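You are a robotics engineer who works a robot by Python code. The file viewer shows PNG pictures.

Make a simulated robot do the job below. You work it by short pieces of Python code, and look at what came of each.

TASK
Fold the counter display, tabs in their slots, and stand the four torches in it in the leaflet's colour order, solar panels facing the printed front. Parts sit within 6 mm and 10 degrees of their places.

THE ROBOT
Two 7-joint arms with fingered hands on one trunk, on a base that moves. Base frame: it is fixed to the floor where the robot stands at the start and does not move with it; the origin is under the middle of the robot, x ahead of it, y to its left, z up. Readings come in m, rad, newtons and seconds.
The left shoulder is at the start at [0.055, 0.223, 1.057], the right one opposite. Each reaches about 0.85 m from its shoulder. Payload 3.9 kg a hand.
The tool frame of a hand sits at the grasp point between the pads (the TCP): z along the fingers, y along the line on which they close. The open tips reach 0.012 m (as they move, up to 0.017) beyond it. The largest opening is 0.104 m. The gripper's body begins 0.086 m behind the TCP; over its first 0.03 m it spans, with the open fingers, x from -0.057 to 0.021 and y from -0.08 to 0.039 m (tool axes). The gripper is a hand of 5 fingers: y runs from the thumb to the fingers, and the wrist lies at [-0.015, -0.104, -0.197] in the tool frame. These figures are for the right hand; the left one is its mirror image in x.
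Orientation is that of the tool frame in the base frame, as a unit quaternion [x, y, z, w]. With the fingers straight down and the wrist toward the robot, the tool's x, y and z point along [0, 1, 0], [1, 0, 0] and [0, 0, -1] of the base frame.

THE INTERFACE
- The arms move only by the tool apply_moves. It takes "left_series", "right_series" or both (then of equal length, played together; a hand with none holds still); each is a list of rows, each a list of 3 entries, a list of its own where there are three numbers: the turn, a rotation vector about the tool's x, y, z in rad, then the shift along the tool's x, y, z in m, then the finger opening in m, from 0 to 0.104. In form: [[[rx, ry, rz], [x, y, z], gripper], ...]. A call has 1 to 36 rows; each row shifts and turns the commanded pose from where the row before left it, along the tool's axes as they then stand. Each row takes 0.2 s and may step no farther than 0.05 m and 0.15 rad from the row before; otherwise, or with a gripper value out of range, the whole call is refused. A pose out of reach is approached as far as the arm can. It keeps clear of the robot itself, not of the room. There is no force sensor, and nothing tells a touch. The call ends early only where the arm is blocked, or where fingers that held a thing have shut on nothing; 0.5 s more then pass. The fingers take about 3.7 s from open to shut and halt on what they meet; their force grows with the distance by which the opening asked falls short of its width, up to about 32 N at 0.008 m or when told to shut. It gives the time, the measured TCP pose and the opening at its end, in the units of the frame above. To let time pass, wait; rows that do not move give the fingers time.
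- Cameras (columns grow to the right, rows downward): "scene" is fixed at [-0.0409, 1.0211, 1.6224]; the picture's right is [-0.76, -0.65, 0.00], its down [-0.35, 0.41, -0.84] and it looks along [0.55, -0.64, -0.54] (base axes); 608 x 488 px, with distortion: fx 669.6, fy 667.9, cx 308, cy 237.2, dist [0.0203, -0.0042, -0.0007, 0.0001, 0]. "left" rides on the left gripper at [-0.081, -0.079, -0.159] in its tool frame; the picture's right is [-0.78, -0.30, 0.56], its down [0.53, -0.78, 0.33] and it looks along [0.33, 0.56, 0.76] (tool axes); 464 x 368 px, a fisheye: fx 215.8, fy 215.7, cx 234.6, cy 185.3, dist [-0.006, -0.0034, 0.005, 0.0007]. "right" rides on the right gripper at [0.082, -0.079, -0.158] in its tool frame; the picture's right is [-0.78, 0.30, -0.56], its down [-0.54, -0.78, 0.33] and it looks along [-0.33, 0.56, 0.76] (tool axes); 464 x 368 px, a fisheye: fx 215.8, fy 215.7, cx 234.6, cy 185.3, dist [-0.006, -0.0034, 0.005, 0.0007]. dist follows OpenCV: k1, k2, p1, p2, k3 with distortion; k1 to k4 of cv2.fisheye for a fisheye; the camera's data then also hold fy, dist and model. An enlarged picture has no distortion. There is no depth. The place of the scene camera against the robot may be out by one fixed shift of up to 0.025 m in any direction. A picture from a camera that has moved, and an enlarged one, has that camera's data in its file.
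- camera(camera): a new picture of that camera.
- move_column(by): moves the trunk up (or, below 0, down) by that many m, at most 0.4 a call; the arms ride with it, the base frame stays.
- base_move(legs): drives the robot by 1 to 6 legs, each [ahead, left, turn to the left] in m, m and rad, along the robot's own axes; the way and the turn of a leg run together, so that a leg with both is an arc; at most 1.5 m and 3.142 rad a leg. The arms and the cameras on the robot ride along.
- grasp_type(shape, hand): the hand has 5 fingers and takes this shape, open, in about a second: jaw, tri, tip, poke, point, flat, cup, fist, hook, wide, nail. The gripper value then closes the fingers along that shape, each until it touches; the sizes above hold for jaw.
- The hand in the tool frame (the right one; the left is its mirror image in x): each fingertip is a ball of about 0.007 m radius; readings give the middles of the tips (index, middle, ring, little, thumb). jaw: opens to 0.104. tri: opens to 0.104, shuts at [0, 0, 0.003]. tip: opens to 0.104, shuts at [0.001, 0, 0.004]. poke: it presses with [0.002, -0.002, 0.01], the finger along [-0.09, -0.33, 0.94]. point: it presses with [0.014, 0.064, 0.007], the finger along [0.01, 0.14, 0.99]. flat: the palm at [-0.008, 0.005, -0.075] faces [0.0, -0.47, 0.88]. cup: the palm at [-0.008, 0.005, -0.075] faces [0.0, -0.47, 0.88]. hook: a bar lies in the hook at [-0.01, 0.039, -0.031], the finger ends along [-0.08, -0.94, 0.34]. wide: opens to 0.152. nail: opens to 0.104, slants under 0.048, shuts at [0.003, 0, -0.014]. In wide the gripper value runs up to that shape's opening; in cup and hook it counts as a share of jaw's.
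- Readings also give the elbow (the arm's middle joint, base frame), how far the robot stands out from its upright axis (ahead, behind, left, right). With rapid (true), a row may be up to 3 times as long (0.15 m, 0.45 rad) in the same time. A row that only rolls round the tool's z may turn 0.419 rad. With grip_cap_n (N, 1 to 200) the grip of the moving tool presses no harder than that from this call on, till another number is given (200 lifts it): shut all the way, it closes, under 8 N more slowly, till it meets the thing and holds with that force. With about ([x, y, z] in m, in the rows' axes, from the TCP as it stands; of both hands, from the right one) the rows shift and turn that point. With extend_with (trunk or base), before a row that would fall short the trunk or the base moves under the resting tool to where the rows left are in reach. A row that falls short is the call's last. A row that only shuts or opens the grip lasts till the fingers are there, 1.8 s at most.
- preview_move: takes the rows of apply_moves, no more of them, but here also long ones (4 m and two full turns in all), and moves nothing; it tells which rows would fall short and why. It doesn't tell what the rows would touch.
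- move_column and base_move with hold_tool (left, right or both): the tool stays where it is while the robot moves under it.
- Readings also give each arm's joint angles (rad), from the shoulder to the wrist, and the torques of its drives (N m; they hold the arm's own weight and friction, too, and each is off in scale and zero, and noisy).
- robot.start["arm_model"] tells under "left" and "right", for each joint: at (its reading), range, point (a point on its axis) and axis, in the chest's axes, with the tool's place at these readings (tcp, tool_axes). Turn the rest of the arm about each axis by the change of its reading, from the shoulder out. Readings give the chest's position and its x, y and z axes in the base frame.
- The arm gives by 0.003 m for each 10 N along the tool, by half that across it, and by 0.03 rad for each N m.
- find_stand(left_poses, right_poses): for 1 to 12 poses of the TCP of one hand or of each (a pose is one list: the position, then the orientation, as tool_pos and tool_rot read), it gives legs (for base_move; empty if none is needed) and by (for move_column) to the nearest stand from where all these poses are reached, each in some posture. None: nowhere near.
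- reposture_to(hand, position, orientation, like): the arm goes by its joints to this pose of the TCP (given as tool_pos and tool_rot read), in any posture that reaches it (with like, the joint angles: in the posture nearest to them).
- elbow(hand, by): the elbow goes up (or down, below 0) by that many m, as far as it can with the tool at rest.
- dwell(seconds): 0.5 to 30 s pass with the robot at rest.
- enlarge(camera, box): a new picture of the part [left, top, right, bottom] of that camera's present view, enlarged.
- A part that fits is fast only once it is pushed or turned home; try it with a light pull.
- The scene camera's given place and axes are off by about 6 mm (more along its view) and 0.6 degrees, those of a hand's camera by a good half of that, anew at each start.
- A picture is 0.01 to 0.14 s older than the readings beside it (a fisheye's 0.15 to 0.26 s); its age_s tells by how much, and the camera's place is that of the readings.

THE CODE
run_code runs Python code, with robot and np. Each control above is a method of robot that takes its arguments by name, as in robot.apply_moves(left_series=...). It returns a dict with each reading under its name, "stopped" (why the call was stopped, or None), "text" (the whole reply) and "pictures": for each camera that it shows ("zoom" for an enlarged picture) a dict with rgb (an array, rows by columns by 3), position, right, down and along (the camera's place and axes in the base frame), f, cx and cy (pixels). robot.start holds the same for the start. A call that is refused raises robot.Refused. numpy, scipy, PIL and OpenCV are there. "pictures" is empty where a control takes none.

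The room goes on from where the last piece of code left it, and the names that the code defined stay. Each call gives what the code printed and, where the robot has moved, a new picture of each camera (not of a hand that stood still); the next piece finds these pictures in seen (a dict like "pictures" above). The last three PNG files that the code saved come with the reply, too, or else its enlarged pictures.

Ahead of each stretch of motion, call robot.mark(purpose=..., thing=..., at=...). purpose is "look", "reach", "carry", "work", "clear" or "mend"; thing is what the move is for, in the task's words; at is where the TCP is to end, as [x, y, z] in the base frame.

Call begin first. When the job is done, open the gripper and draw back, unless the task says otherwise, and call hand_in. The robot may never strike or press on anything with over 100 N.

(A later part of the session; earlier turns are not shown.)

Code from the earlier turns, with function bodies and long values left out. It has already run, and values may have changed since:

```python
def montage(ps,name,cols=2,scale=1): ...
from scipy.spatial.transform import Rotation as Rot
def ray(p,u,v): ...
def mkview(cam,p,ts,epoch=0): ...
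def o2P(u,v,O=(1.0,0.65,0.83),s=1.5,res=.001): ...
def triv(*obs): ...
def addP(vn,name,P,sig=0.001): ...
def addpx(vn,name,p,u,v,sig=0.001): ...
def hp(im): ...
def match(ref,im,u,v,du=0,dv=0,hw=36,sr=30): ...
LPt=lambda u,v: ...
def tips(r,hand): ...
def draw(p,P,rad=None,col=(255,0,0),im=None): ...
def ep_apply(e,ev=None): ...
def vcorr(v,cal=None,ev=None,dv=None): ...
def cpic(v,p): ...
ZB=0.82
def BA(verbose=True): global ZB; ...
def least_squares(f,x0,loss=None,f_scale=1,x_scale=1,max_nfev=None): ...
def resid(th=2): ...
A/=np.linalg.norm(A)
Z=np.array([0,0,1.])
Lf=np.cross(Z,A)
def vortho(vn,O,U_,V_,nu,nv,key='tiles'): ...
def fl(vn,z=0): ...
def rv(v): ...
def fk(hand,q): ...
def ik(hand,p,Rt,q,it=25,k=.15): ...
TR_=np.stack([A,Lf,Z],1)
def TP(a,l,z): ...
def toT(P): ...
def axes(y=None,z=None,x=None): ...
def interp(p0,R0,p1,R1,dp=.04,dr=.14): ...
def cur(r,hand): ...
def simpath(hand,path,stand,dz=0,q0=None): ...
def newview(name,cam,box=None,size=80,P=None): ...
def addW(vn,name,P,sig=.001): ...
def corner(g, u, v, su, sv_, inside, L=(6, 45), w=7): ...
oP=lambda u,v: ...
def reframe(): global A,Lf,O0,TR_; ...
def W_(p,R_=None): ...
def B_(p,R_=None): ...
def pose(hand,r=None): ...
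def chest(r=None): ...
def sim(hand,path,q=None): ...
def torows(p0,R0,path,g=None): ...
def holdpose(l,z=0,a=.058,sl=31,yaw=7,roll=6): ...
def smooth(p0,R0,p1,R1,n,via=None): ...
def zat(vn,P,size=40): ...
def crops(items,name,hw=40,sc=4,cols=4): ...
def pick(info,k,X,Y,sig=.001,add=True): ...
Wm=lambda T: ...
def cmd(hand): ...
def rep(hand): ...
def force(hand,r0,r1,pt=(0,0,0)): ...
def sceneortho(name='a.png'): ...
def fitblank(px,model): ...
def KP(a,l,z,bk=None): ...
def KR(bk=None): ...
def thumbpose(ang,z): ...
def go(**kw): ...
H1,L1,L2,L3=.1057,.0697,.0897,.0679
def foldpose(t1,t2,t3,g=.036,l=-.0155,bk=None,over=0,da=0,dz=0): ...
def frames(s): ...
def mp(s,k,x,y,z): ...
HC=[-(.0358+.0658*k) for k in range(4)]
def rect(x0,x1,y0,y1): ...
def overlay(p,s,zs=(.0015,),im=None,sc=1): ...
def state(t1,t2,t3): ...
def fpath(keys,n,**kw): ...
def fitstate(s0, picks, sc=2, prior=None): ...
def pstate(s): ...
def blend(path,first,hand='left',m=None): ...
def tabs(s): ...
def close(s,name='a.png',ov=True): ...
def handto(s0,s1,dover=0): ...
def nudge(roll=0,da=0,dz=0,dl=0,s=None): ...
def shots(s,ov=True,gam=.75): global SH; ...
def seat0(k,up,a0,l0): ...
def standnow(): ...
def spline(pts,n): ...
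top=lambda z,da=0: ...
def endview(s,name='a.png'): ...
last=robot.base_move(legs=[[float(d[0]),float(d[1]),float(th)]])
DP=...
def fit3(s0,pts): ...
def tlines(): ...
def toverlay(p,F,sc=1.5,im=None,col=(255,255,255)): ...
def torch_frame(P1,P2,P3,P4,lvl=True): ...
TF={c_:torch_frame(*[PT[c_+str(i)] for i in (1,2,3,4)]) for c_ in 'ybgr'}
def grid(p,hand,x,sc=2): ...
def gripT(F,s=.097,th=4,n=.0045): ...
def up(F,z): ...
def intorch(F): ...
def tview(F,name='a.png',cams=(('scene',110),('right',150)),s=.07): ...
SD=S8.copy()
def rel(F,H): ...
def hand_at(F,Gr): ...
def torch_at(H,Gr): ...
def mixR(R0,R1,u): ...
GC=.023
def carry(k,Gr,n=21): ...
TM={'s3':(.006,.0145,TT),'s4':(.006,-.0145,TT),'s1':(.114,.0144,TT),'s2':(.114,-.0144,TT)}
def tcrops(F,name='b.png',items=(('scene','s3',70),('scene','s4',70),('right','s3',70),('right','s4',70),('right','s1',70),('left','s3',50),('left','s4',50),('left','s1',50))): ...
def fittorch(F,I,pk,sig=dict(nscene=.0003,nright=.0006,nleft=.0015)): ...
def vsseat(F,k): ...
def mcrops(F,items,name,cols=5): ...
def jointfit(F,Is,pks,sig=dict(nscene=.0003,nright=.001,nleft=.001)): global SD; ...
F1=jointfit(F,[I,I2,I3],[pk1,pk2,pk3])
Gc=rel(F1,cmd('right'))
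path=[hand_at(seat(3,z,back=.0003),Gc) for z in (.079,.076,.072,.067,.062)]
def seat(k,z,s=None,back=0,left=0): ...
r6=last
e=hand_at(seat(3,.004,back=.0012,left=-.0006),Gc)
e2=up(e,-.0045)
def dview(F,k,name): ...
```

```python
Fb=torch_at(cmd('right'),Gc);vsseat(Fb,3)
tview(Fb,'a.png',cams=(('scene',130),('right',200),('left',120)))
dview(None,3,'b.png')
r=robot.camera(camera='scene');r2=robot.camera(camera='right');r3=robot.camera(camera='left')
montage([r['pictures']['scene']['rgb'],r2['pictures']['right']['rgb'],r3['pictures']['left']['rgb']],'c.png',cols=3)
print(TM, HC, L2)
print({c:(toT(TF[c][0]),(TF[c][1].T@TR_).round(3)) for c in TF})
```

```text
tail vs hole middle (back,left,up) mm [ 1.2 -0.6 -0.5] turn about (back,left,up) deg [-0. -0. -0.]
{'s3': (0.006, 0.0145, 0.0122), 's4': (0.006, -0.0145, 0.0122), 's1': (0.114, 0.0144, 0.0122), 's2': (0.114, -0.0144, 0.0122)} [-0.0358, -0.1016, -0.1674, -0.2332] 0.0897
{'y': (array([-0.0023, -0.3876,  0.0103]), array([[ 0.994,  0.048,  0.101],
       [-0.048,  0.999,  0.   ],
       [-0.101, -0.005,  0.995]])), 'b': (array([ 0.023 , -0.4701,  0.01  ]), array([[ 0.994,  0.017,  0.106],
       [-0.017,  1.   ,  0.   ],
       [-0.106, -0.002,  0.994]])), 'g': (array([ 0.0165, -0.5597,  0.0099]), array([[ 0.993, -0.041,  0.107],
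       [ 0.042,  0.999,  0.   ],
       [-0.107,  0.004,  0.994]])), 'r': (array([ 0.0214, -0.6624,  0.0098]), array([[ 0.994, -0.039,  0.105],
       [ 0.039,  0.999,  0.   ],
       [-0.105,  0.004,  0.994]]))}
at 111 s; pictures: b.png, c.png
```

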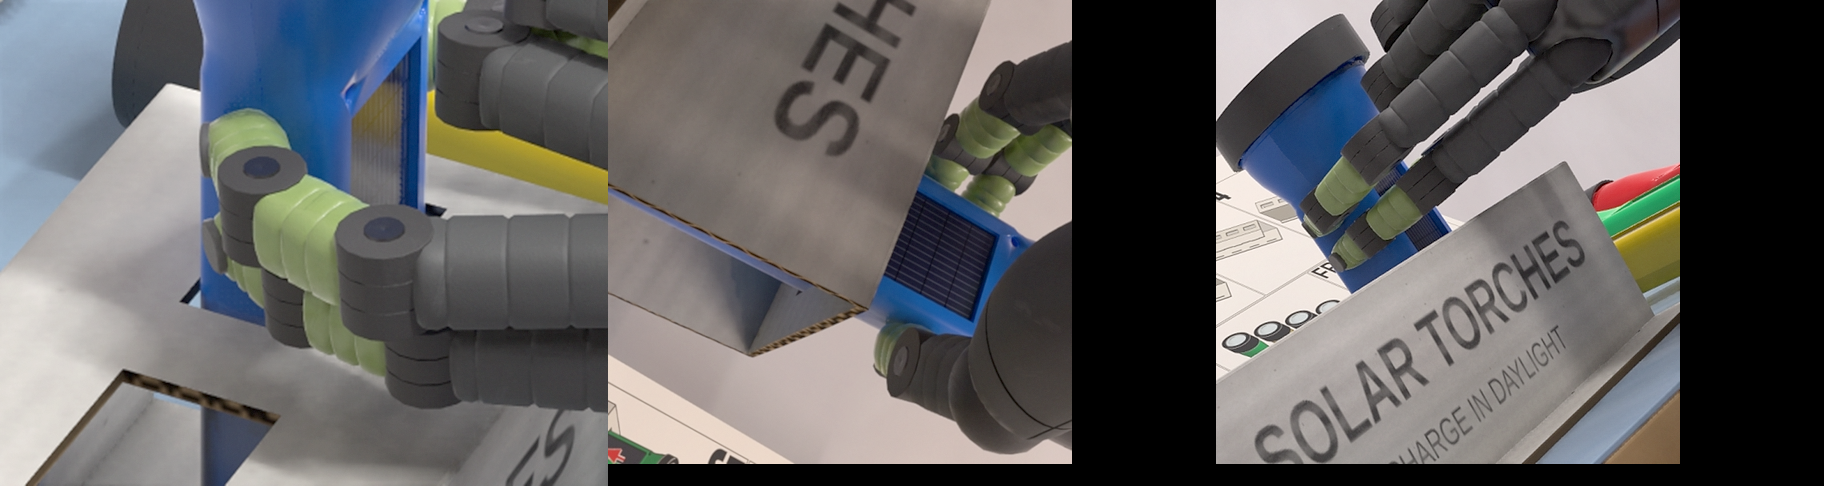

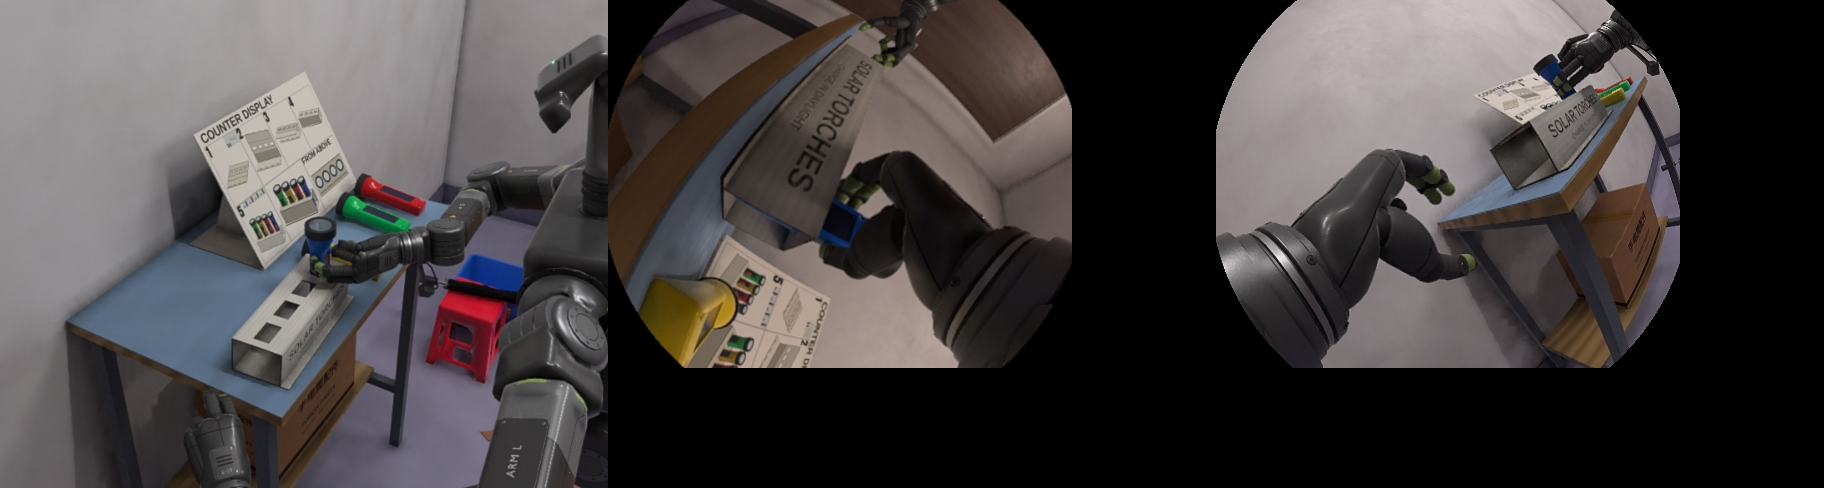

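```python
def topick(c,n=21,go_=.048):
    c0=cmd('right');g=gripT(TF[c]);Ad=(TR_@rv([0,0,SD[2]]))[:,0]
    w1=(c0[0]-Ad*.042+Z*.004,c0[1])
    w2=(c0[0]-Ad*.055-Lf*.07+Z*.016,mixR(c0[1],g[1],.2))
    pre=up(g,.06)
    path=spline([c0,w1,w2,pre,g],n)
    return [(p,R_,go_+(.058-go_)*min(1,max(0,(i-6)/6))) for i,(p,R_) in enumerate(path)],g
path,g=topick('r',26)
pp=cmd('right')
for p,R_,o in path:
    print(toT(p),o.__round__(3),round(np.linalg.norm(p-pp[0]),3),round(Rot.from_matrix(R_@pp[1].T).magnitude(),3),'tipL',toT(p+R_@[0,o/2+.014,.004]));pp=(p,R_)
print(robot.preview_move(right_series=torows(*cmd('right'),path,.058))['text'][:600])
z=robot.enlarge(camera='scene',box=[220,150,350,260])
```

```text
[ 0.0474 -0.2619  0.096 ] 0.048 0.02 0.0 tipL [ 0.0491 -0.2238  0.096 ]
[ 0.0298 -0.263   0.0976] 0.048 0.018 0.0 tipL [ 0.0316 -0.2248  0.0975]
[ 0.0246 -0.2679  0.0994] 0.048 0.007 0.002 tipL [ 0.0263 -0.2297  0.0993]
[ 0.0229 -0.2768  0.1018] 0.048 0.009 0.024 tipL [ 0.0247 -0.2386  0.1017]
[ 0.0207 -0.2889  0.1047] 0.048 0.013 0.049 tipL [ 0.0226 -0.2507  0.1045]
[ 0.018  -0.3036  0.1075] 0.048 0.015 0.068 tipL [ 0.02   -0.2654  0.1072]
[ 0.015  -0.3199  0.1098] 0.048 0.017 0.076 tipL [ 0.0171 -0.2818  0.1092]
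[ 0.012  -0.3367  0.1107] 0.05 0.017 0.073 tipL [ 0.0141 -0.2977  0.1099]
[ 0.0108 -0.3557  0.1106] 0.051 0.019 0.075 tipL [ 0.013  -0.3159  0.1096]
[ 0.013  -0.3791  0.1103] 0.053 0.024 0.088 tipL [ 0.0153 -0.3385  0.1091]
[ 0.0183 -0.4061  0.1098] 0.055 0.028 0.099 tipL [ 0.0206 -0.3647  0.1084]
[ 0.026  -0.4359  0.1091] 0.056 0.031 0.107 tipL [ 0.0284 -0.3936  0.1074]
[ 0.0358 -0.4673  0.1081] 0.058 0.033 0.112 tipL [ 0.0382 -0.4242  0.1061]
[ 0.0469 -0.4993  0.1069] 0.058 0.034 0.113 tipL [ 0.0493 -0.4563  0.1045]
[ 0.0588 -0.5309  0.1053] 0.058 0.034 0.11 tipL [ 0.0612 -0.4879  0.1026]
[ 0.0709 -0.561   0.1035] 0.058 0.032 0.104 tipL [ 0.0731 -0.518   0.1004]
[ 0.0824 -0.5886  0.1013] 0.058 0.03 0.095 tipL [ 0.0846 -0.5456  0.098 ]
[ 0.0929 -0.6129  0.0989] 0.058 0.027 0.083 tipL [ 0.095  -0.5699  0.0953]
[ 0.102  -0.6331  0.0962] 0.058 0.022 0.069 tipL [ 0.104  -0.5901  0.0925]
[ 0.1091 -0.6488  0.0932] 0.058 0.017 0.053 tipL [ 0.111  -0.6058  0.0894]
[ 0.1141 -0.6595  0.0901] 0.058 0.012 0.036 tipL [ 0.116  -0.6165  0.0861]
[ 0.1168 -0.6651  0.0867] 0.058 0.007 0.019 tipL [ 0.1186 -0.6221  0.0827]
[ 0.1173 -0.6661  0.0821] 0.058 0.005 0.003 tipL [ 0.1191 -0.6232  0.0781]
[ 0.1173 -0.6661  0.0662] 0.058 0.016 0.0 tipL [ 0.1191 -0.6232  0.0623]
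[ 0.1173 -0.6661  0.0446] 0.058 0.022 0.0 tipL [ 0.1191 -0.6232  0.0406]
[ 0.1173 -0.6661  0.0245] 0.058 0.02 0.0 tipL [ 0.1191 -0.6232  0.0205]
right hand would fall short: row 6, 7, 8, 9, 10, 11 (row 6: joint 4 at its end (1 is at the shoulder); short by 0.014 m and 0.052 rad; another posture of the arm reaches the last pose; with extend_with the robot looks for a place from which the rows are in reach)
right fingertips at the last pose, as now bent (base frame): [[0.708, -0.107, 0.842], [0.726, -0.103, 0.843], [0.743, -0.131, 0.913], [0.754, -0.13, 0.918], [0.725, -0.155, 0.844]]
at 111 s; pictures: scene, 663_zoom.png
```

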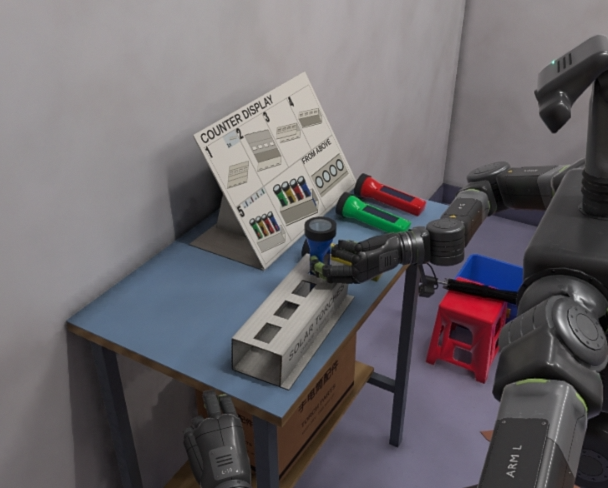

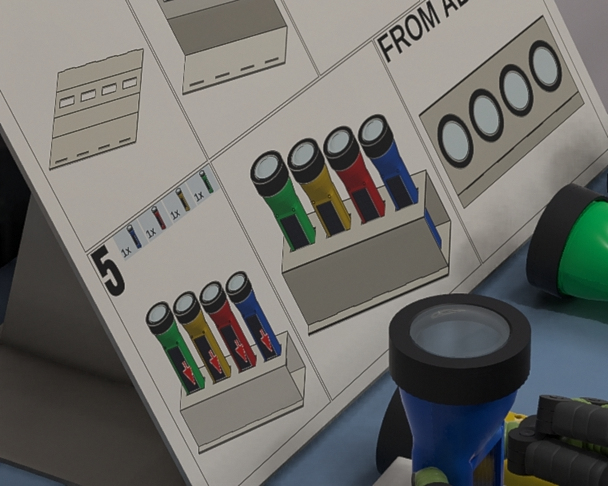

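```python
c0=cmd('right');g=gripT(TF['r']);Ad=(TR_@rv([0,0,SD[2]]))[:,0]
w0=(c0[0]-Ad*.008+Z*.025,c0[1])
w1=(c0[0]-Ad*.004+Z*.097,mixR(c0[1],g[1],.06))
w2=(TP(.09,-.46,.185),mixR(c0[1],g[1],.48))
P_=spline([c0,w0,w1,w2,up(g,.06),g],28)
path=[(p,R_,.075+(.058-.075)*min(1,max(0,(i-11)/6))) for i,(p,R_) in enumerate(P_)]
pp=cmd('right')
for p,R_,o in path:
    print(toT(p),o.__round__(3),round(np.linalg.norm(p-pp[0]),3),round(Rot.from_matrix(R_@pp[1].T).magnitude(),3),'index',toT(p+R_@[0.009,o/2+.007,.004]));pp=(p,R_)
print(toT(seat(3,.165)[0]))
print(robot.preview_move(right_series=torows(*cmd('right'),path,.058))['text'][:600])
```

```text
[ 0.0613 -0.2633  0.1078] 0.075 0.014 0.0 index [ 0.0619 -0.2186  0.0989]
[ 0.0589 -0.2635  0.1228] 0.075 0.015 0.0 index [ 0.0596 -0.2188  0.1138]
[ 0.0593 -0.2633  0.1434] 0.075 0.021 0.01 index [ 0.06   -0.2187  0.1345]
[ 0.0603 -0.2632  0.1672] 0.075 0.024 0.022 index [ 0.0608 -0.2185  0.1582]
[ 0.0617 -0.2631  0.1863] 0.075 0.019 0.031 index [ 0.062  -0.2184  0.1772]
[ 0.0634 -0.2636  0.1917] 0.075 0.006 0.034 index [ 0.0634 -0.2189  0.1826]
[ 0.0654 -0.2702  0.1916] 0.075 0.007 0.043 index [ 0.0652 -0.2256  0.1825]
[ 0.068  -0.2846  0.1912] 0.075 0.015 0.055 index [ 0.0674 -0.2399  0.1821]
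[ 0.0711 -0.3055  0.1907] 0.075 0.021 0.066 index [ 0.07   -0.2609  0.1817]
[ 0.0744 -0.3316  0.1901] 0.075 0.026 0.074 index [ 0.0728 -0.2869  0.181 ]
[ 0.078  -0.3611  0.1892] 0.075 0.03 0.081 index [ 0.0758 -0.3164  0.1803]
[ 0.0816 -0.392   0.1882] 0.075 0.031 0.084 index [ 0.079  -0.3473  0.1794]
[ 0.0852 -0.4222  0.187 ] 0.072 0.03 0.084 index [ 0.082  -0.3789  0.1784]
[ 0.0886 -0.4495  0.1856] 0.069 0.028 0.082 index [ 0.0849 -0.4076  0.1772]
[ 0.0918 -0.4732  0.1838] 0.067 0.024 0.08 index [ 0.0876 -0.4328  0.1756]
[ 0.0953 -0.4993  0.1798] 0.064 0.027 0.092 index [ 0.0905 -0.4603  0.172 ]
[ 0.099  -0.5271  0.1737] 0.061 0.029 0.101 index [ 0.0937 -0.4895  0.1663]
[ 0.1027 -0.5552  0.1657] 0.058 0.029 0.103 index [ 0.0968 -0.519   0.1587]
[ 0.1063 -0.5822  0.1561] 0.058 0.029 0.101 index [ 0.0999 -0.546   0.1497]
[ 0.1095 -0.6069  0.1452] 0.058 0.027 0.093 index [ 0.1028 -0.5707  0.1394]
[ 0.1123 -0.6282  0.1334] 0.058 0.025 0.081 index [ 0.1053 -0.592   0.1281]
[ 0.1146 -0.6453  0.1209] 0.058 0.021 0.065 index [ 0.1073 -0.609   0.116 ]
[ 0.1162 -0.6575  0.1079] 0.058 0.018 0.046 index [ 0.1088 -0.6212  0.1034]
[ 0.1171 -0.6644  0.0949] 0.058 0.015 0.027 index [ 0.1096 -0.6281  0.0905]
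[ 0.1173 -0.6661  0.0818] 0.058 0.013 0.007 index [ 0.1099 -0.6298  0.0775]
[ 0.1173 -0.6661  0.0644] 0.058 0.017 0.0 index [ 0.1099 -0.6298  0.0601]
[ 0.1173 -0.6661  0.0442] 0.058 0.02 0.0 index [ 0.1099 -0.6298  0.0398]
[ 0.1173 -0.6661  0.0245] 0.058 0.02 0.0 index [ 0.1099 -0.6298  0.0202]
[ 0.0681 -0.2623  0.165 ]
every row is in reach
right fingertips at the last pose, as now bent (base frame): [[0.708, -0.106, 0.842], [0.726, -0.103, 0.843], [0.743, -0.13, 0.913], [0.754, -0.13, 0.918], [0.725, -0.155, 0.844]]
at 111 s; pictures: scene
```

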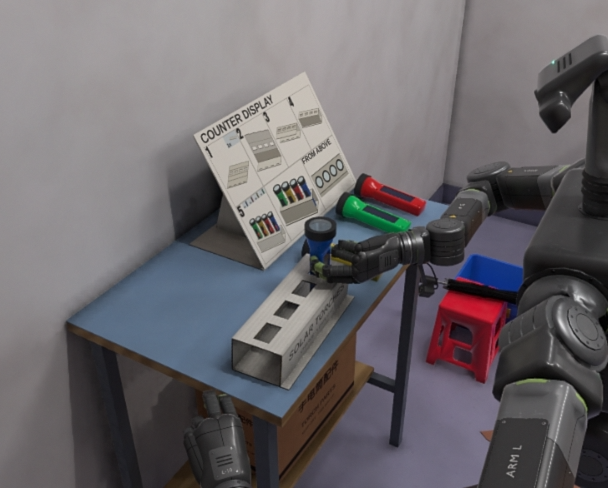

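```python
w1=(c0[0]-Ad*.002+Z*.106,mixR(c0[1],g[1],.06))
robot.mark(purpose='clear',thing='blue torch',at=B_(w1[0]).tolist())
go(right=[c0],gr=.078)
print(last['right_grip_width'],last['right_fingertips'])
tview(seat(3,0),'a.png',cams=(('scene',130),('right',200),('left',120)),s=.1)
```

```text
left t=112.6 T[0.0291 0.1086 0.0275] w=0.0589 err mm [0. 0. 0.] deg [0. 0. 0.]
   q [-0.789, 1.386, 0.471, 1.733, 0.36, 0.792, 0.864] tq [4.78, 5.18, 8.41, 2.99, 0.54, 1.22, -0.07]
   tips [[-0.009, 0.0367, 0.0038], [0.0092, 0.0367, 0.0044], [0.0261, -0.0071, -0.0551], [0.0372, -0.0088, -0.0615], [-0.0003, -0.0382, 0.0028]]
right t=112.6 T[ 0.0665 -0.2626  0.0948] w=0.0803 err mm [-0.4  0.4  0.1] deg [-0.08  0.1   0.04]
   q [1.171, 0.642, -1.452, 2.316, -0.305, -0.935, -0.154] tq [11.92, -0.58, 6.2, 3.48, -0.81, 0.27, -0.15]
   tips [[0.0087, 0.046, 0.0048], [-0.0082, 0.0465, 0.0042], [-0.0247, -0.0072, -0.0566], [-0.0369, -0.0086, -0.062], [0.0005, -0.0473, 0.003]]
0.0803 [[0.0087, 0.046, 0.0048], [-0.0082, 0.0465, 0.0042], [-0.0247, -0.0072, -0.0566], [-0.0369, -0.0086, -0.062], [0.0005, -0.0473, 0.003]]
at 113 s; pictures: scene, right
```

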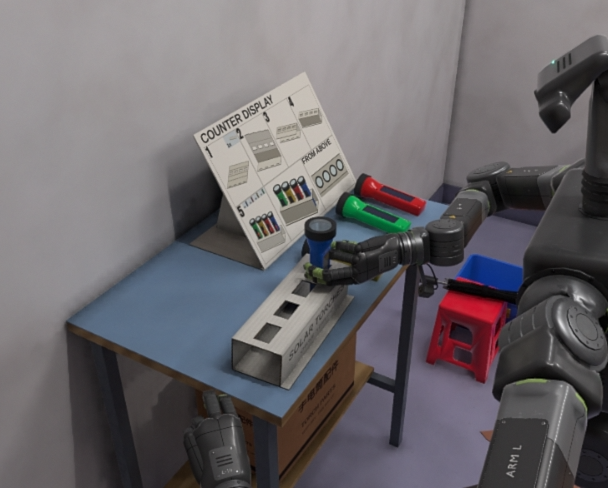

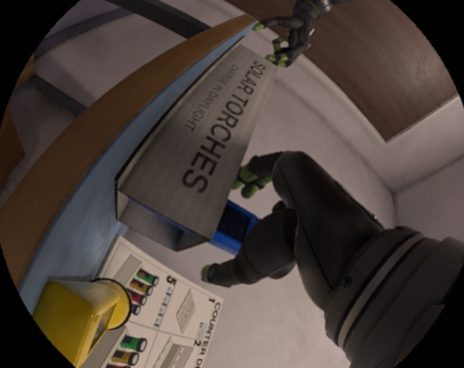

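```python
P_=spline([c0,w0,w1,w2,up(g,.06),g],27)
path=[(p,R_,.078+(.058-.078)*min(1,max(0,(i-10)/5))) for i,(p,R_) in enumerate(P_)]
print([toT(p).round(3).tolist() for p,_,_ in path[4:10]])
ok=go(right=path[:6],gr=.078,show=False)
if ok is not False:
    robot.mark(purpose='reach',thing='red torch',at=B_(g[0]).tolist())
    go(right=path[6:],gr=.058)
tview(TF['r'],'a.png',cams=(('scene',110),('right',200)),s=.08)
print(intorch(TF['r']))
```

```text
[[0.063, -0.263, 0.195], [0.066, -0.264, 0.201], [0.068, -0.271, 0.2], [0.071, -0.287, 0.199], [0.074, -0.31, 0.198], [0.077, -0.338, 0.196]]
left t=119.0 T[0.0274 0.1085 0.0277] w=0.0589 err mm [0. 0. 0.] deg [0. 0. 0.]
   q [-0.796, 1.381, 0.489, 1.737, 0.349, 0.791, 0.874] tq [4.39, 5.27, 8.21, 2.57, 0.59, 1.27, -0.06]
   tips [[-0.009, 0.0367, 0.0038], [0.0092, 0.0367, 0.0044], [0.0261, -0.0071, -0.0551], [0.0372, -0.0088, -0.0615], [-0.0003, -0.0382, 0.0028]]
right t=119.0 T[ 0.1156 -0.6643  0.0237] w=0.0575 err mm [-1.7  1.8 -0.8] deg [0.09 0.2  0.31]
   q [1.536, 1.061, -1.299, 1.162, 2.082, -1.513, -1.454] tq [13.74, 1.45, 7.22, 1.0, 0.79, 0.26, -0.24]
   tips [[0.0082, 0.0361, 0.0033], [-0.0085, 0.0365, 0.004], [-0.025, -0.0076, -0.0548], [-0.0375, -0.0075, -0.0612], [0.0012, -0.0366, 0.0022]]
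tips in torch frame [[86.5, 37.8, 1.3], [103.1, 38.3, -0.6], [94.0, -34.8, 1.7]]
None
at 119 s; pictures: scene, right, a.png
```

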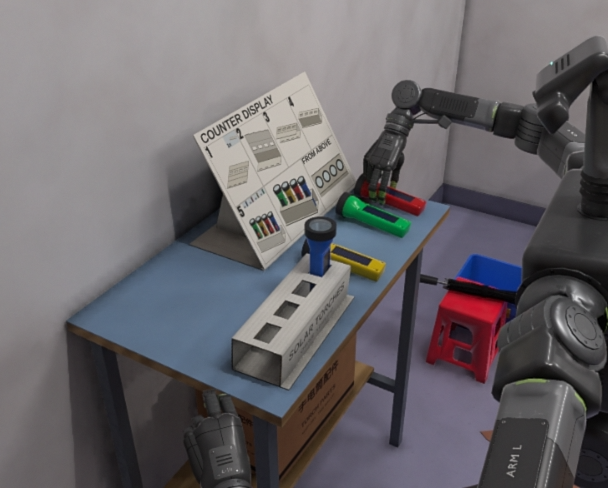

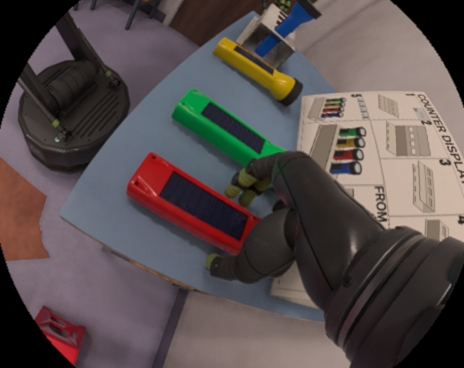

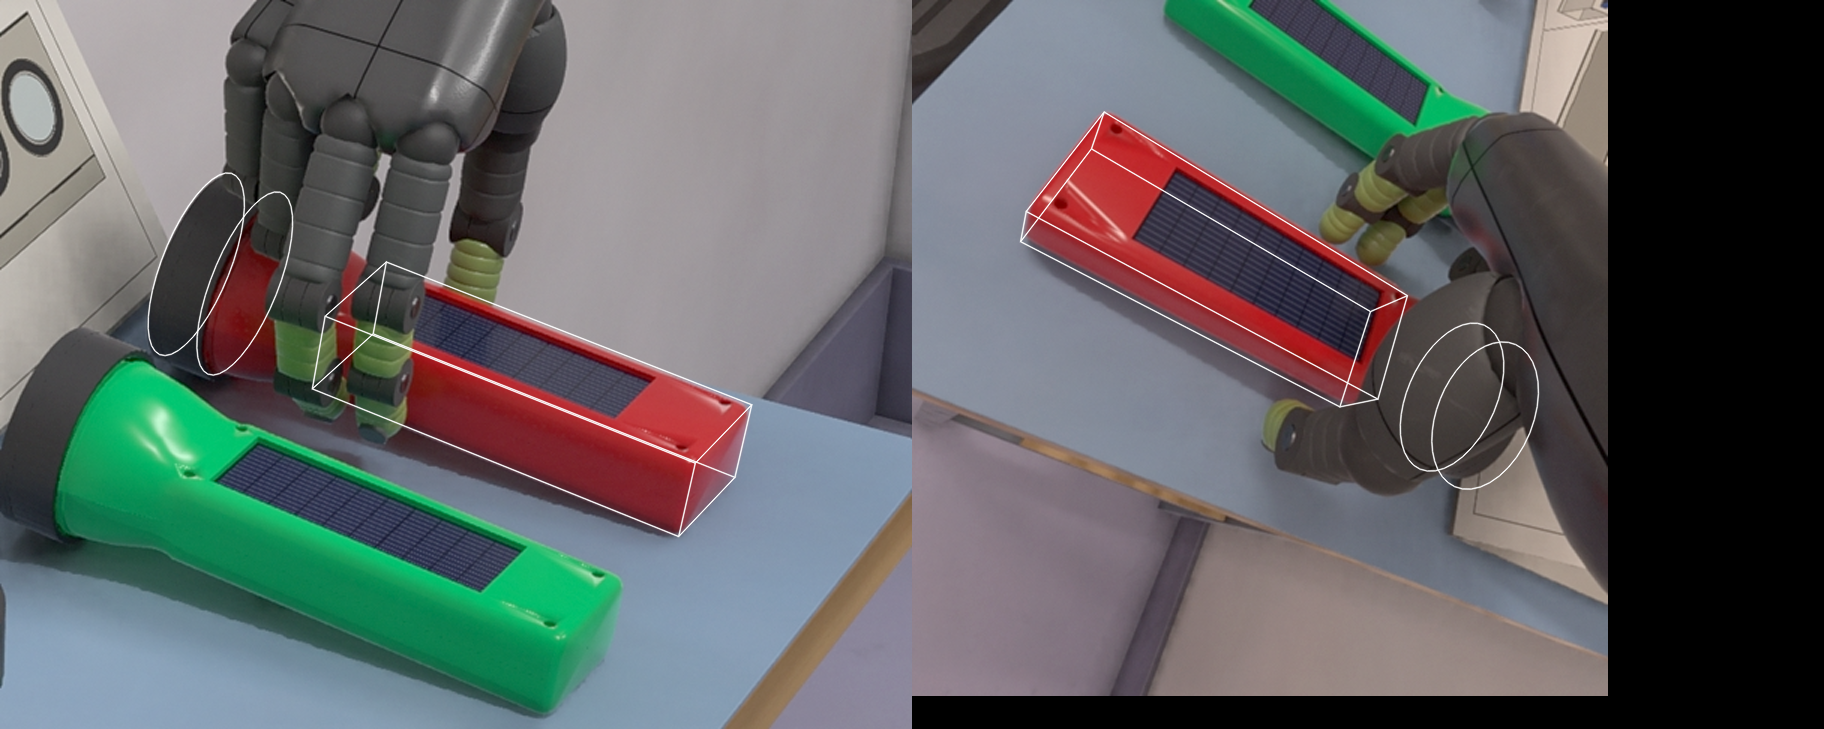

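```python
go(right=[g],gr=GC)
Gr=rel(TF['r'],pose('right'))
print(Gr[0],Gc[0],np.degrees(Rot.from_matrix(Gr[1]@Gc[1].T).as_rotvec()))
tview(TF['r'],'a.png',cams=(('scene',110),('right',200)),s=.08)
def carry2(k,Gr,back=.003,left=.002,n=23):
    c=cmd('right');pre=hand_at(seat(k,.081,back=back,left=left),Gr)
    w1=(c[0]+Z*.05-A*.008,mixR(c[1],pre[1],.06))
    w2=((c[0]+pre[0])/2*[1,1,0]+Z*(pre[0][2]+.0),mixR(c[1],pre[1],.6))
    return spline([c,w1,w2,up(pre,.008)],n)+[pre]
print(robot.start['arm_model']['right'])
```

```text
left t=120.4 T[0.0274 0.1085 0.0277] w=0.0589 err mm [0. 0. 0.] deg [0. 0. 0.]
   q [-0.796, 1.381, 0.489, 1.737, 0.349, 0.791, 0.874] tq [4.35, 5.56, 8.35, 2.5, 0.53, 1.26, -0.07]
   tips [[-0.009, 0.0367, 0.0038], [0.0092, 0.0367, 0.0044], [0.0261, -0.0071, -0.0551], [0.0372, -0.0088, -0.0615], [-0.0003, -0.0382, 0.0028]]
right t=120.4 T[ 0.1157 -0.6645  0.0236] w=0.0327 err mm [-1.6  1.6 -0.9] deg [0.19 0.08 0.2 ]
   q [1.536, 1.061, -1.299, 1.162, 2.082, -1.511, -1.454] tq [14.55, 0.82, 7.41, 0.99, 0.89, 0.2, -0.17]
   tips [[0.0085, 0.0248, 0.0047], [-0.0092, 0.0259, 0.0033], [-0.0245, -0.0066, -0.0606], [-0.0359, -0.0083, -0.0673], [0.0006, -0.0252, 0.0026]]
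[0.0952 0.0016 0.0038] [0.0952 0.0001 0.0024] [ 0.498  -0.3455  0.5762]
{'at': [2.00975, 0.51819, -1.08018, 1.37706, -1.94849, 1.79053, -2.40384], 'range': [[-1.15192, 2.96706], [-0.40143, 2.56563], [-2.56563, 2.56563], [0.03491, 2.51327], [-2.86234, 2.86234], [-2.00713, 2.00713], [-3.00197, 3.00197]], 'point': [[0.0375, -0.1542, 0.0003], [0.0375, -0.2237, 0.0002], [0.1147, -0.2724, 0.0366], [0.2988, -0.3707, 0.1339], [0.3465, -0.3199, 0.2039], [0.4167, -0.185, 0.3423], [0.4564, -0.1849, 0.3043]], 'axis': [[0.0001, -1.0, -0.0006], [0.427, 0.0006, -0.9042], [0.7856, -0.4955, 0.3707], [-0.5876, -0.4097, 0.6977], [0.3415, 0.6562, 0.6729], [-0.4651, 0.7401, -0.4857], [0.7227, 0.0006, -0.6912]], 'slides': [False, False, False, False, False, False, False], 'tcp': [0.5516, -0.1698, 0.1645], 'tool_axes': [[-0.0002, 1.0, 0.0006], [0.9869, 0.0001, 0.1612], [0.1612, 0.0006, -0.9869]]}
at 120 s; pictures: scene, right, a.png
```

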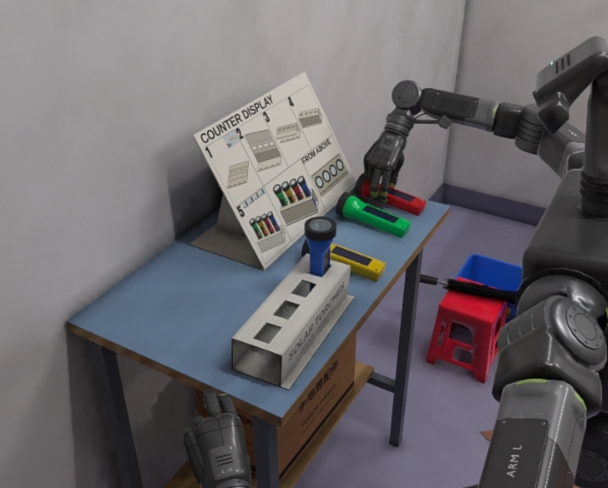

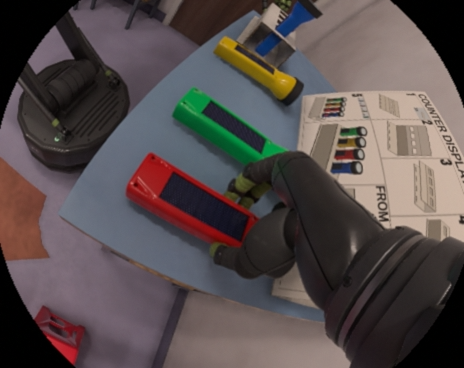

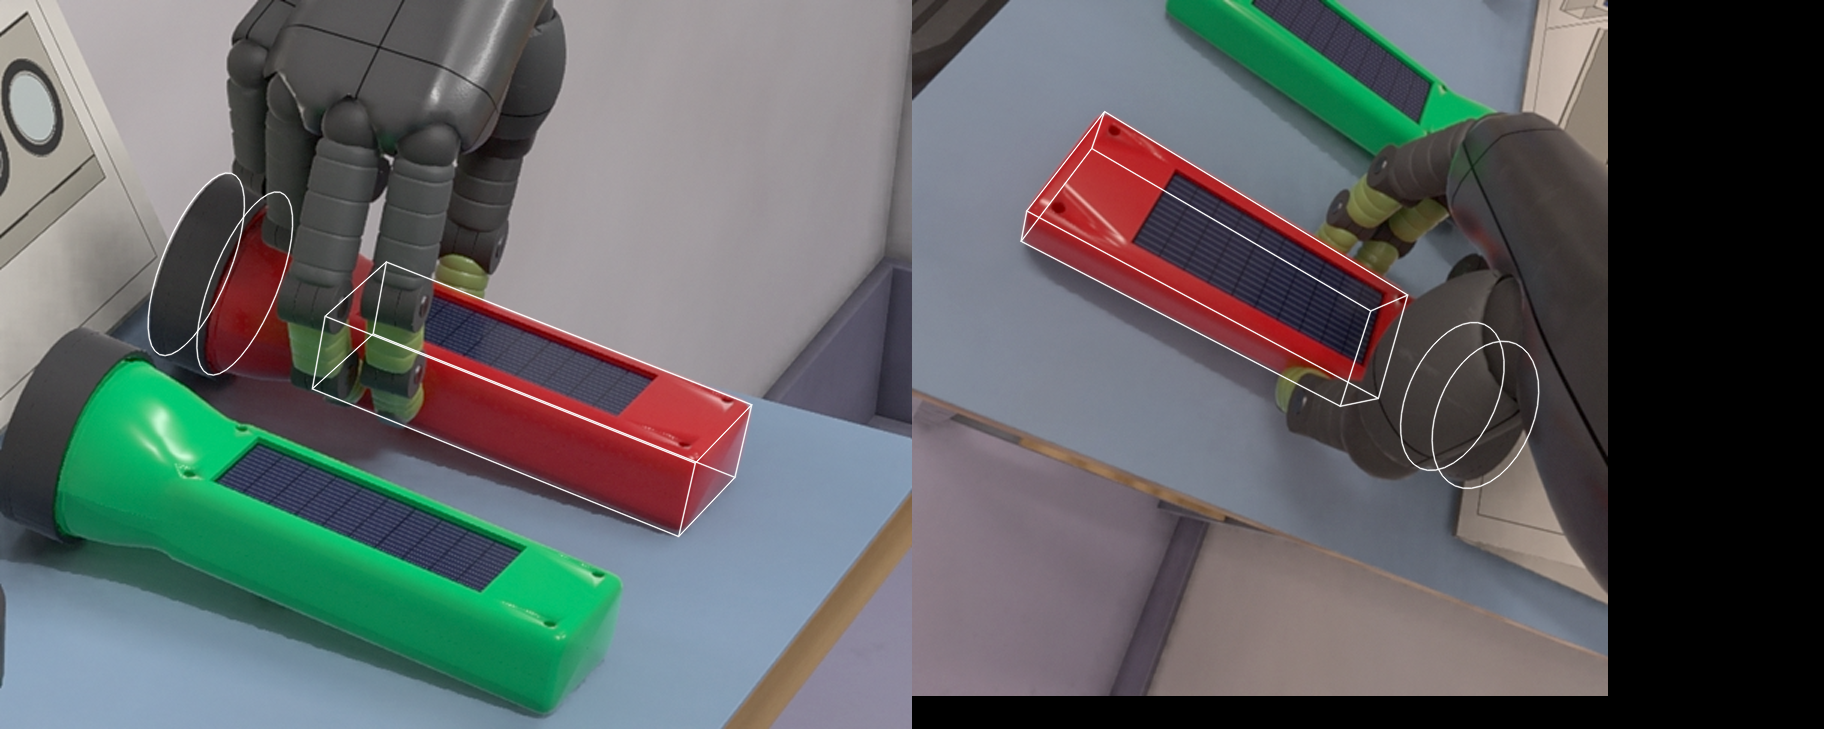

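```python
print(DP)
H=pose('right')
out=[]
for cam,size in (('scene',60),('right',150)):
    v=newview('n'+cam,cam);p=SH[cam]=cpic(v,zat('n'+cam,H[0]+H[1]@[0,-.03,-.03],size));out.append(np.clip((p['rgb']/255.)**.6*300,0,255).astype(np.uint8))
montage(out,'a.png',cols=2)
```

```text
{'D0': (0, 0, -0.2692, 0.0015), 'D1': (2, 0.05935, -0.2108, -0.0015), 'D2': (2, 0.030350000000000002, -0.2556, -0.0015), 'D3': (2, 0.05935, -0.013399999999999999, -0.0015), 'D4': (0, 0, 0, 0.0015), 'D5': (2, 0, 0, 0), 'D6': (3, 0, 0, 0), 'D7': (0, 0.1057, 0, 0), 'D8': (2, 0.030350000000000002, -0.013399999999999999, -0.0015), 'FL0': (2, 0.05935, -0.013399999999999999, -0.0015), 'BR0': (2, 0.030350000000000002, -0.0582, -0.0015), 'FR0': (2, 0.05935, -0.0582, -0.0015), 'BL0': (2, 0.030350000000000002, -0.013399999999999999, -0.0015), 'FL1': (2, 0.05935, -0.07919999999999999, -0.0015), 'BR1': (2, 0.030350000000000002, -0.124, -0.0015), 'FR1': (2, 0.05935, -0.124, -0.0015), 'BL1': (2, 0.030350000000000002, -0.07919999999999999, -0.0015), 'FL2': (2, 0.05935, -0.145, -0.0015), 'BR2': (2, 0.030350000000000002, -0.1898, -0.0015), 'FR2': (2, 0.05935, -0.1898, -0.0015), 'BL2': (2, 0.030350000000000002, -0.145, -0.0015), 'FL3': (2, 0.05935, -0.2108, -0.0015), 'BR3': (2, 0.030350000000000002, -0.2556, -0.0015), 'FR3': (2, 0.05935, -0.2556, -0.0015), 'BL3': (2, 0.030350000000000002, -0.2108, -0.0015)}
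at 120 s; pictures: a.png
```

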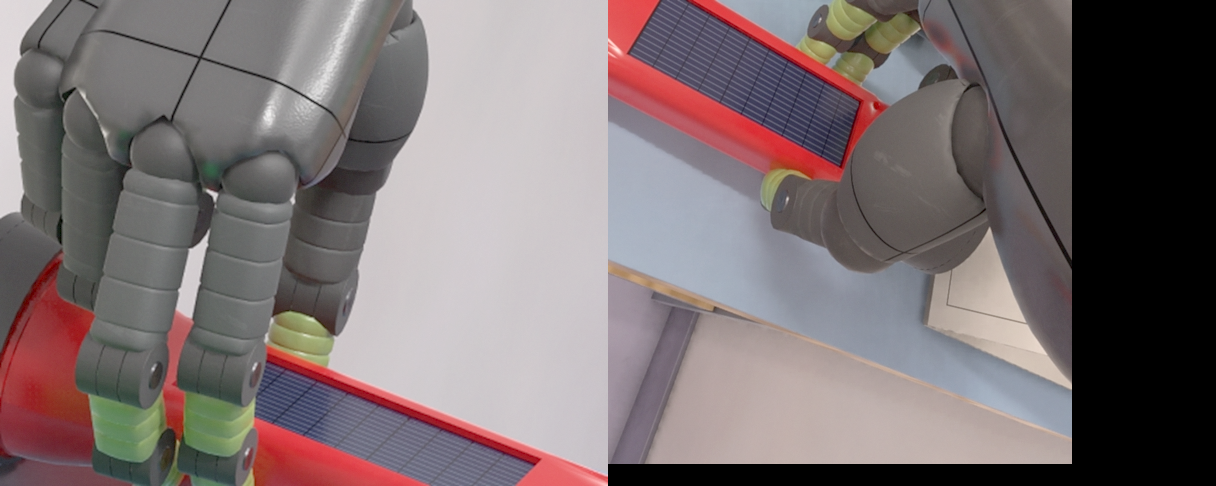

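```python
def tri2(r1,r2):
    Am=np.zeros((3,3));b=np.zeros(3)
    for o,d in (r1,r2):
        M=np.eye(3)-np.outer(d,d);Am+=M;b+=M@o
    return np.linalg.solve(Am,b)
K_=tri2(ray(SH['scene'],348,303),ray(SH['right'],785-608,200));print('knuckle face in tool',((K_-H[0])@H[1]).round(4))
o,d=ray(SH['right'],785-608,200);ot=(o-H[0])@H[1];dt=d@H[1];print(ot+dt*(.009-ot[0])/dt[0])
for u,v in ((772,226),(800,238),(828,250),(850,270),(762,200)):
    o,d=ray(SH['right'],u-608,v);ot=(o-H[0])@H[1];dt=d@H[1];print([(ot+dt*(x-ot[0])/dt[0]).round(4).tolist() for x in (.008,0,-.008)])
print([np.round(np.array(l)[[0,len(l)//4]],4).tolist() for l in tlines()])
```

```text
knuckle face in tool [ 0.0093 -0.0347 -0.0171]
[ 0.009  -0.0346 -0.0168]
[[0.008, -0.0419, -0.0125], [0.0, -0.0379, 0.0039], [-0.008, -0.034, 0.0204]]
[[0.008, -0.0458, -0.0311], [0.0, -0.0423, -0.0167], [-0.008, -0.0388, -0.0023]]
[[0.008, -0.0491, -0.0462], [0.0, -0.0459, -0.0335], [-0.008, -0.0427, -0.0207]]
[[0.008, -0.0535, -0.0573], [0.0, -0.0508, -0.0458], [-0.008, -0.0481, -0.0342]]
[[0.008, -0.0327, 0.0012], [0.0, -0.0278, 0.019], [-0.008, -0.0229, 0.0369]]
[[[0.0, 0.019, 0.0122], [0.0, -0.019, 0.0122]], [[0.115, 0.019, 0.0122], [0.115, -0.019, 0.0122]], [[0.0, 0.019, 0.0122], [0.0, 0.019, 0.0122]], [[0.0, 0.019, -0.0122], [0.0, 0.019, -0.0122]], [[0.0, -0.019, 0.0122], [0.0, -0.019, 0.0122]], [[0.0, -0.019, -0.0122], [0.0, -0.019, -0.0122]], [[0.149, 0.028, 0.0], [0.149, -0.0011, 0.028]], [[0.165, 0.028, 0.0], [0.165, -0.0011, 0.028]]]
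at 120 s; pictures: none, as the robot has not moved
```

```python
def sd_torch(F,P):
    q=(P-F[0])@F[1];x=q[:,0];r=np.hypot(q[:,1],q[:,2])
    d=np.abs(q-[.06,0,0])-[.06,.019,.0122];box=np.linalg.norm(np.maximum(d,0),axis=1)+np.minimum(d.max(1),0)
    R_=np.interp(x,[.115,.149,.165],[.019,.0275,.0285]);R_=np.where(x>.149,.0285,R_)
    e=np.stack([r-R_,np.abs(x-.141)-.024],1);hd=np.linalg.norm(np.maximum(e,0),axis=1)+np.minimum(e.max(1),0)
    return np.minimum(box,hd)
TPTS=np.array([(x,y,z) for x in np.linspace(0,.115,13) for y in (-.019,0,.019) for z in (-.0122,0,.0122)]+[(x,r*np.cos(a),r*np.sin(a)) for x,r in ((.132,.024),(.149,.0285),(.165,.0285)) for a in np.linspace(0,2*np.pi,24)])
def handballs(o):
    h=max(o,.036)/2+.007;e=h-.025;B=[]
    def cap(a,b,ra,rb):
        for t in np.linspace(0,1,5): B.append((*(np.array(a)*(1-t)+np.array(b)*t),ra*(1-t)+rb*t))
    for x in (-.004,.004): cap((x*.2,-h,.003),(x,-.0347-e*.8,-.017),.008,.0095)
    cap((0,-.0347-e*.8,-.017),(0,-.04-e*.5,-.05),.0095,.012);cap((0,-.04-e*.5,-.05),(0,-.03,-.09),.012,.022)
    for x in (.009,-.009): cap((x,h,.004),(x,.042+e*.7,-.035),.008,.011);cap((x,.042+e*.7,-.035),(x,.025,-.08),.011,.012)
    for x in (-.028,-.046): cap((x,.025,-.08),(x,.025,-.04),.011,.011);cap((x,.025,-.04),(x,-.006,-.055),.011,.01)
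    return np.array(B)
def clearance(path,Gr,stand,o=.036,start=None):
    out=[];pp=cmd('right') if start is None else start
    for P in path:
        oo=P[2] if len(P)>2 else o;Bq=handballs(oo);mh=mt=9
        for t in (.33,.66,1):
            H_=(pp[0]*(1-t)+P[0]*t,mixR(pp[1],P[1],t))
            for F in stand:
                mh=min(mh,(sd_torch(F,H_[0]+Bq[:,:3]@H_[1].T)-Bq[:,3]).min())
                if Gr is not None: T_=torch_at(H_,Gr);mt=min(mt,sd_torch(F,T_[0]+TPTS@T_[1].T).min())
        out.append((toT(P[0]).round(3).tolist(),'step',round(float(np.linalg.norm(P[0]-pp[0])),3),round(float(Rot.from_matrix(P[1]@pp[1].T).magnitude()),3),'hand',int(mh*1000),'torch',int(mt*1000),'tail',None if Gr is None else toT(T_[0]).round(3).tolist()));pp=P
    for o_ in out: print(*o_)
def lean(k,z,deg=None,back=0,left=0):
    deg=np.interp(z,[.008,.042],[0,8]) if deg is None else deg
    p,R_=seat(k,z,back=back,left=left);piv=seat(k,.069,back=back,left=left)[0];Q=rv(R_[:,2]*np.radians(deg))
    return piv+Q@(p-piv),Q@R_
print(toT(lean(2,.05)[0]+lean(2,.05)[1][:,0]*.1),toT(seat(2,.15)[0]))
Gn=(np.array([.0952,.0003,.0028]),Gc[1])
def carry2(k,Gr,n=25):
    c=cmd('right');pre=hand_at(lean(k,.081),Gr);l3=toT(seat(k+1,0)[0])[1]
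    w1=(c[0]+Z*.05-A*.008,mixR(c[1],pre[1],.05))
    w2=(TP(.075,-.33,.218),mixR(c[1],pre[1],.42))
    w3=(TP(.062,l3+.03,.224),mixR(c[1],pre[1],.66))
    return spline([c,w1,w2,w3,up(pre,.008)],n)+[pre]
path=carry2(2,Gn,26)
clearance(path,Gn,[seat(3,0),TF['g'],TF['y']])
ins=[hand_at(lean(2,z),Gn) for z in np.linspace(.07,0,8)]
clearance(ins,Gn,[seat(3,0)],start=path[-1])
print(robot.preview_move(right_series=torows(*cmd('right'),path+ins,GC))['text'][:600])
```

```text
[ 0.0632 -0.1854  0.1492] [ 0.0639 -0.1967  0.15  ]
[0.116, -0.667, 0.039] step 0.015 0.018 hand 39 torch 45 tail [0.022, -0.664, 0.024]
[0.113, -0.667, 0.055] step 0.016 0.021 hand 47 torch 47 tail [0.02, -0.665, 0.037]
[0.11, -0.666, 0.07] step 0.015 0.025 hand 54 torch 52 tail [0.017, -0.664, 0.05]
[0.107, -0.664, 0.084] step 0.015 0.03 hand 60 torch 58 tail [0.014, -0.662, 0.062]
[0.104, -0.653, 0.099] step 0.019 0.034 hand 66 torch 62 tail [0.012, -0.652, 0.074]
[0.1, -0.634, 0.115] step 0.025 0.038 hand 70 torch 63 tail [0.009, -0.633, 0.086]
[0.097, -0.607, 0.132] step 0.032 0.043 hand 77 torch 62 tail [0.008, -0.607, 0.099]
[0.094, -0.573, 0.148] step 0.038 0.046 hand 89 torch 69 tail [0.006, -0.574, 0.111]
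[0.091, -0.535, 0.164] step 0.042 0.05 hand 108 torch 81 tail [0.005, -0.536, 0.123]
[0.088, -0.493, 0.179] step 0.044 0.053 hand 124 torch 93 tail [0.004, -0.495, 0.133]
[0.085, -0.45, 0.192] step 0.045 0.056 hand 117 torch 110 tail [0.004, -0.453, 0.142]
[0.082, -0.409, 0.203] step 0.043 0.058 hand 86 torch 100 tail [0.004, -0.412, 0.149]
[0.079, -0.371, 0.212] step 0.039 0.06 hand 59 torch 64 tail [0.005, -0.375, 0.153]
[0.076, -0.34, 0.217] step 0.032 0.061 hand 41 torch 36 tail [0.005, -0.345, 0.153]
[0.073, -0.316, 0.219] step 0.025 0.062 hand 36 torch 16 tail [0.006, -0.321, 0.151]
[0.07, -0.293, 0.221] step 0.023 0.065 hand 36 torch 3 tail [0.008, -0.3, 0.149]
[0.067, -0.273, 0.222] step 0.021 0.068 hand 38 torch 2 tail [0.01, -0.28, 0.147]
[0.064, -0.254, 0.223] step 0.018 0.07 hand 38 torch 0 tail [0.013, -0.262, 0.144]
[0.063, -0.239, 0.224] step 0.015 0.073 hand 40 torch -3 tail [0.017, -0.248, 0.141]
[0.062, -0.227, 0.224] step 0.012 0.075 hand 44 torch -5 tail [0.022, -0.236, 0.137]
[0.061, -0.216, 0.22] step 0.012 0.078 hand 47 torch -4 tail [0.028, -0.226, 0.131]
[0.06, -0.206, 0.215] step 0.011 0.08 hand 42 torch -1 tail [0.035, -0.217, 0.124]
[0.06, -0.198, 0.208] step 0.011 0.08 hand 37 torch 6 tail [0.042, -0.209, 0.115]
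[0.06, -0.191, 0.2] step 0.011 0.079 hand 31 torch 14 tail [0.049, -0.203, 0.106]
[0.06, -0.186, 0.191] step 0.01 0.076 hand 25 torch 20 tail [0.057, -0.198, 0.097]
[0.06, -0.182, 0.183] step 0.009 0.072 hand 20 torch 25 tail [0.064, -0.195, 0.089]
[0.06, -0.182, 0.175] step 0.008 0.0 hand 15 torch 29 tail [0.064, -0.195, 0.081]
[0.06, -0.183, 0.164] step 0.011 0.0 hand 11 torch 28 tail [0.064, -0.197, 0.07]
[0.06, -0.185, 0.154] step 0.01 0.0 hand 9 torch 26 tail [0.064, -0.198, 0.06]
[0.06, -0.186, 0.144] step 0.01 0.0 hand 8 torch 25 tail [0.064, -0.199, 0.05]
[0.061, -0.188, 0.135] step 0.01 0.008 hand 8 torch 24 tail [0.064, -0.2, 0.04]
[0.061, -0.191, 0.125] step 0.01 0.041 hand 8 torch 22 tail [0.064, -0.2, 0.03]
[0.061, -0.194, 0.115] step 0.01 0.041 hand 7 torch 15 tail [0.064, -0.199, 0.02]
[0.061, -0.196, 0.105] step 0.01 0.041 hand 5 torch 10 tail [0.064, -0.197, 0.01]
[0.061, -0.197, 0.095] step 0.01 0.008 hand 4 torch 9 tail [0.064, -0.197, 0.0]
every row is in reach
right fingertips at the last pose, as now bent (base frame): [[0.572, 0.345, 0.909], [0.572, 0.346, 0.926], [0.52, 0.299, 0.946], [0.515, 0.296, 0.958], [0.584, 0.297, 0.916]]
at 120 s; pictures: scene
```

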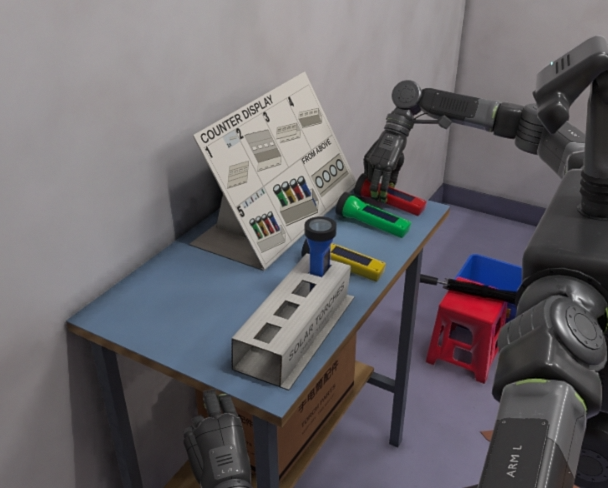

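```python
def carry2(k,Gr,n=25,l2=-.33):
    c=cmd('right');pre=hand_at(lean(k,.081),Gr);lp=toT(pre[0])[1]
    w1=(c[0]+Z*.05-A*.008,mixR(c[1],pre[1],.05))
    w2=(TP(.075,l2,.232),mixR(c[1],pre[1],.36))
    w3=(TP(.058,lp-.017,.234),mixR(c[1],pre[1],.60))
    return spline([c,w1,w2,w3,up(pre,.008)],n)+[pre]
path=carry2(2,Gn,26)
clearance(path,Gn,[seat(3,0),TF['g'],TF['y']])
print(robot.preview_move(right_series=torows(*cmd('right'),path+ins,GC))['text'][:600])
```

```text
[0.115, -0.667, 0.039] step 0.015 0.019 hand 39 torch 45 tail [0.022, -0.664, 0.024]
[0.113, -0.667, 0.055] step 0.016 0.022 hand 47 torch 47 tail [0.02, -0.665, 0.038]
[0.11, -0.666, 0.071] step 0.016 0.025 hand 54 torch 52 tail [0.017, -0.664, 0.051]
[0.107, -0.663, 0.086] step 0.016 0.029 hand 61 torch 58 tail [0.014, -0.662, 0.064]
[0.103, -0.651, 0.103] step 0.021 0.032 hand 67 torch 63 tail [0.011, -0.65, 0.078]
[0.1, -0.63, 0.122] step 0.028 0.035 hand 73 torch 66 tail [0.009, -0.629, 0.093]
[0.096, -0.601, 0.141] step 0.035 0.038 hand 83 torch 68 tail [0.007, -0.601, 0.109]
[0.093, -0.565, 0.16] step 0.041 0.041 hand 99 torch 80 tail [0.005, -0.565, 0.125]
[0.09, -0.524, 0.179] step 0.045 0.044 hand 120 torch 96 tail [0.003, -0.525, 0.14]
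[0.087, -0.48, 0.196] step 0.047 0.046 hand 141 torch 111 tail [0.002, -0.482, 0.153]
[0.084, -0.436, 0.211] step 0.047 0.049 hand 114 torch 127 tail [0.001, -0.438, 0.164]
[0.081, -0.393, 0.222] step 0.044 0.051 hand 83 torch 88 tail [0.001, -0.396, 0.171]
[0.078, -0.355, 0.23] step 0.039 0.053 hand 60 torch 56 tail [0.0, -0.359, 0.174]
[0.074, -0.325, 0.232] step 0.031 0.054 hand 50 torch 33 tail [0.0, -0.329, 0.172]
[0.07, -0.295, 0.233] step 0.03 0.056 hand 50 torch 19 tail [-0.0, -0.3, 0.169]
[0.066, -0.265, 0.233] step 0.03 0.058 hand 50 torch 16 tail [-0.001, -0.271, 0.166]
[0.062, -0.238, 0.234] step 0.027 0.061 hand 50 torch 15 tail [-0.0, -0.244, 0.162]
[0.059, -0.216, 0.234] step 0.022 0.065 hand 57 torch 15 tail [0.001, -0.223, 0.159]
[0.058, -0.202, 0.234] step 0.014 0.07 hand 59 torch 19 tail [0.006, -0.21, 0.155]
[0.058, -0.196, 0.233] step 0.006 0.077 hand 60 torch 22 tail [0.012, -0.205, 0.15]
[0.059, -0.191, 0.229] step 0.006 0.085 hand 58 torch 22 tail [0.02, -0.201, 0.143]
[0.059, -0.188, 0.222] step 0.008 0.091 hand 52 torch 22 tail [0.028, -0.198, 0.132]
[0.06, -0.185, 0.213] step 0.009 0.094 hand 45 torch 22 tail [0.037, -0.196, 0.121]
[0.06, -0.183, 0.203] step 0.01 0.095 hand 37 torch 24 tail [0.046, -0.195, 0.109]
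[0.06, -0.182, 0.193] step 0.01 0.093 hand 28 torch 26 tail [0.055, -0.195, 0.098]
[0.06, -0.182, 0.183] step 0.01 0.089 hand 20 torch 28 tail [0.064, -0.195, 0.089]
[0.06, -0.182, 0.175] step 0.008 0.0 hand 15 torch 29 tail [0.064, -0.195, 0.081]
every row is in reach
right fingertips at the last pose, as now bent (base frame): [[0.573, 0.345, 0.909], [0.573, 0.346, 0.926], [0.52, 0.299, 0.946], [0.515, 0.296, 0.958], [0.585, 0.297, 0.916]]
at 120 s; pictures: scene
```

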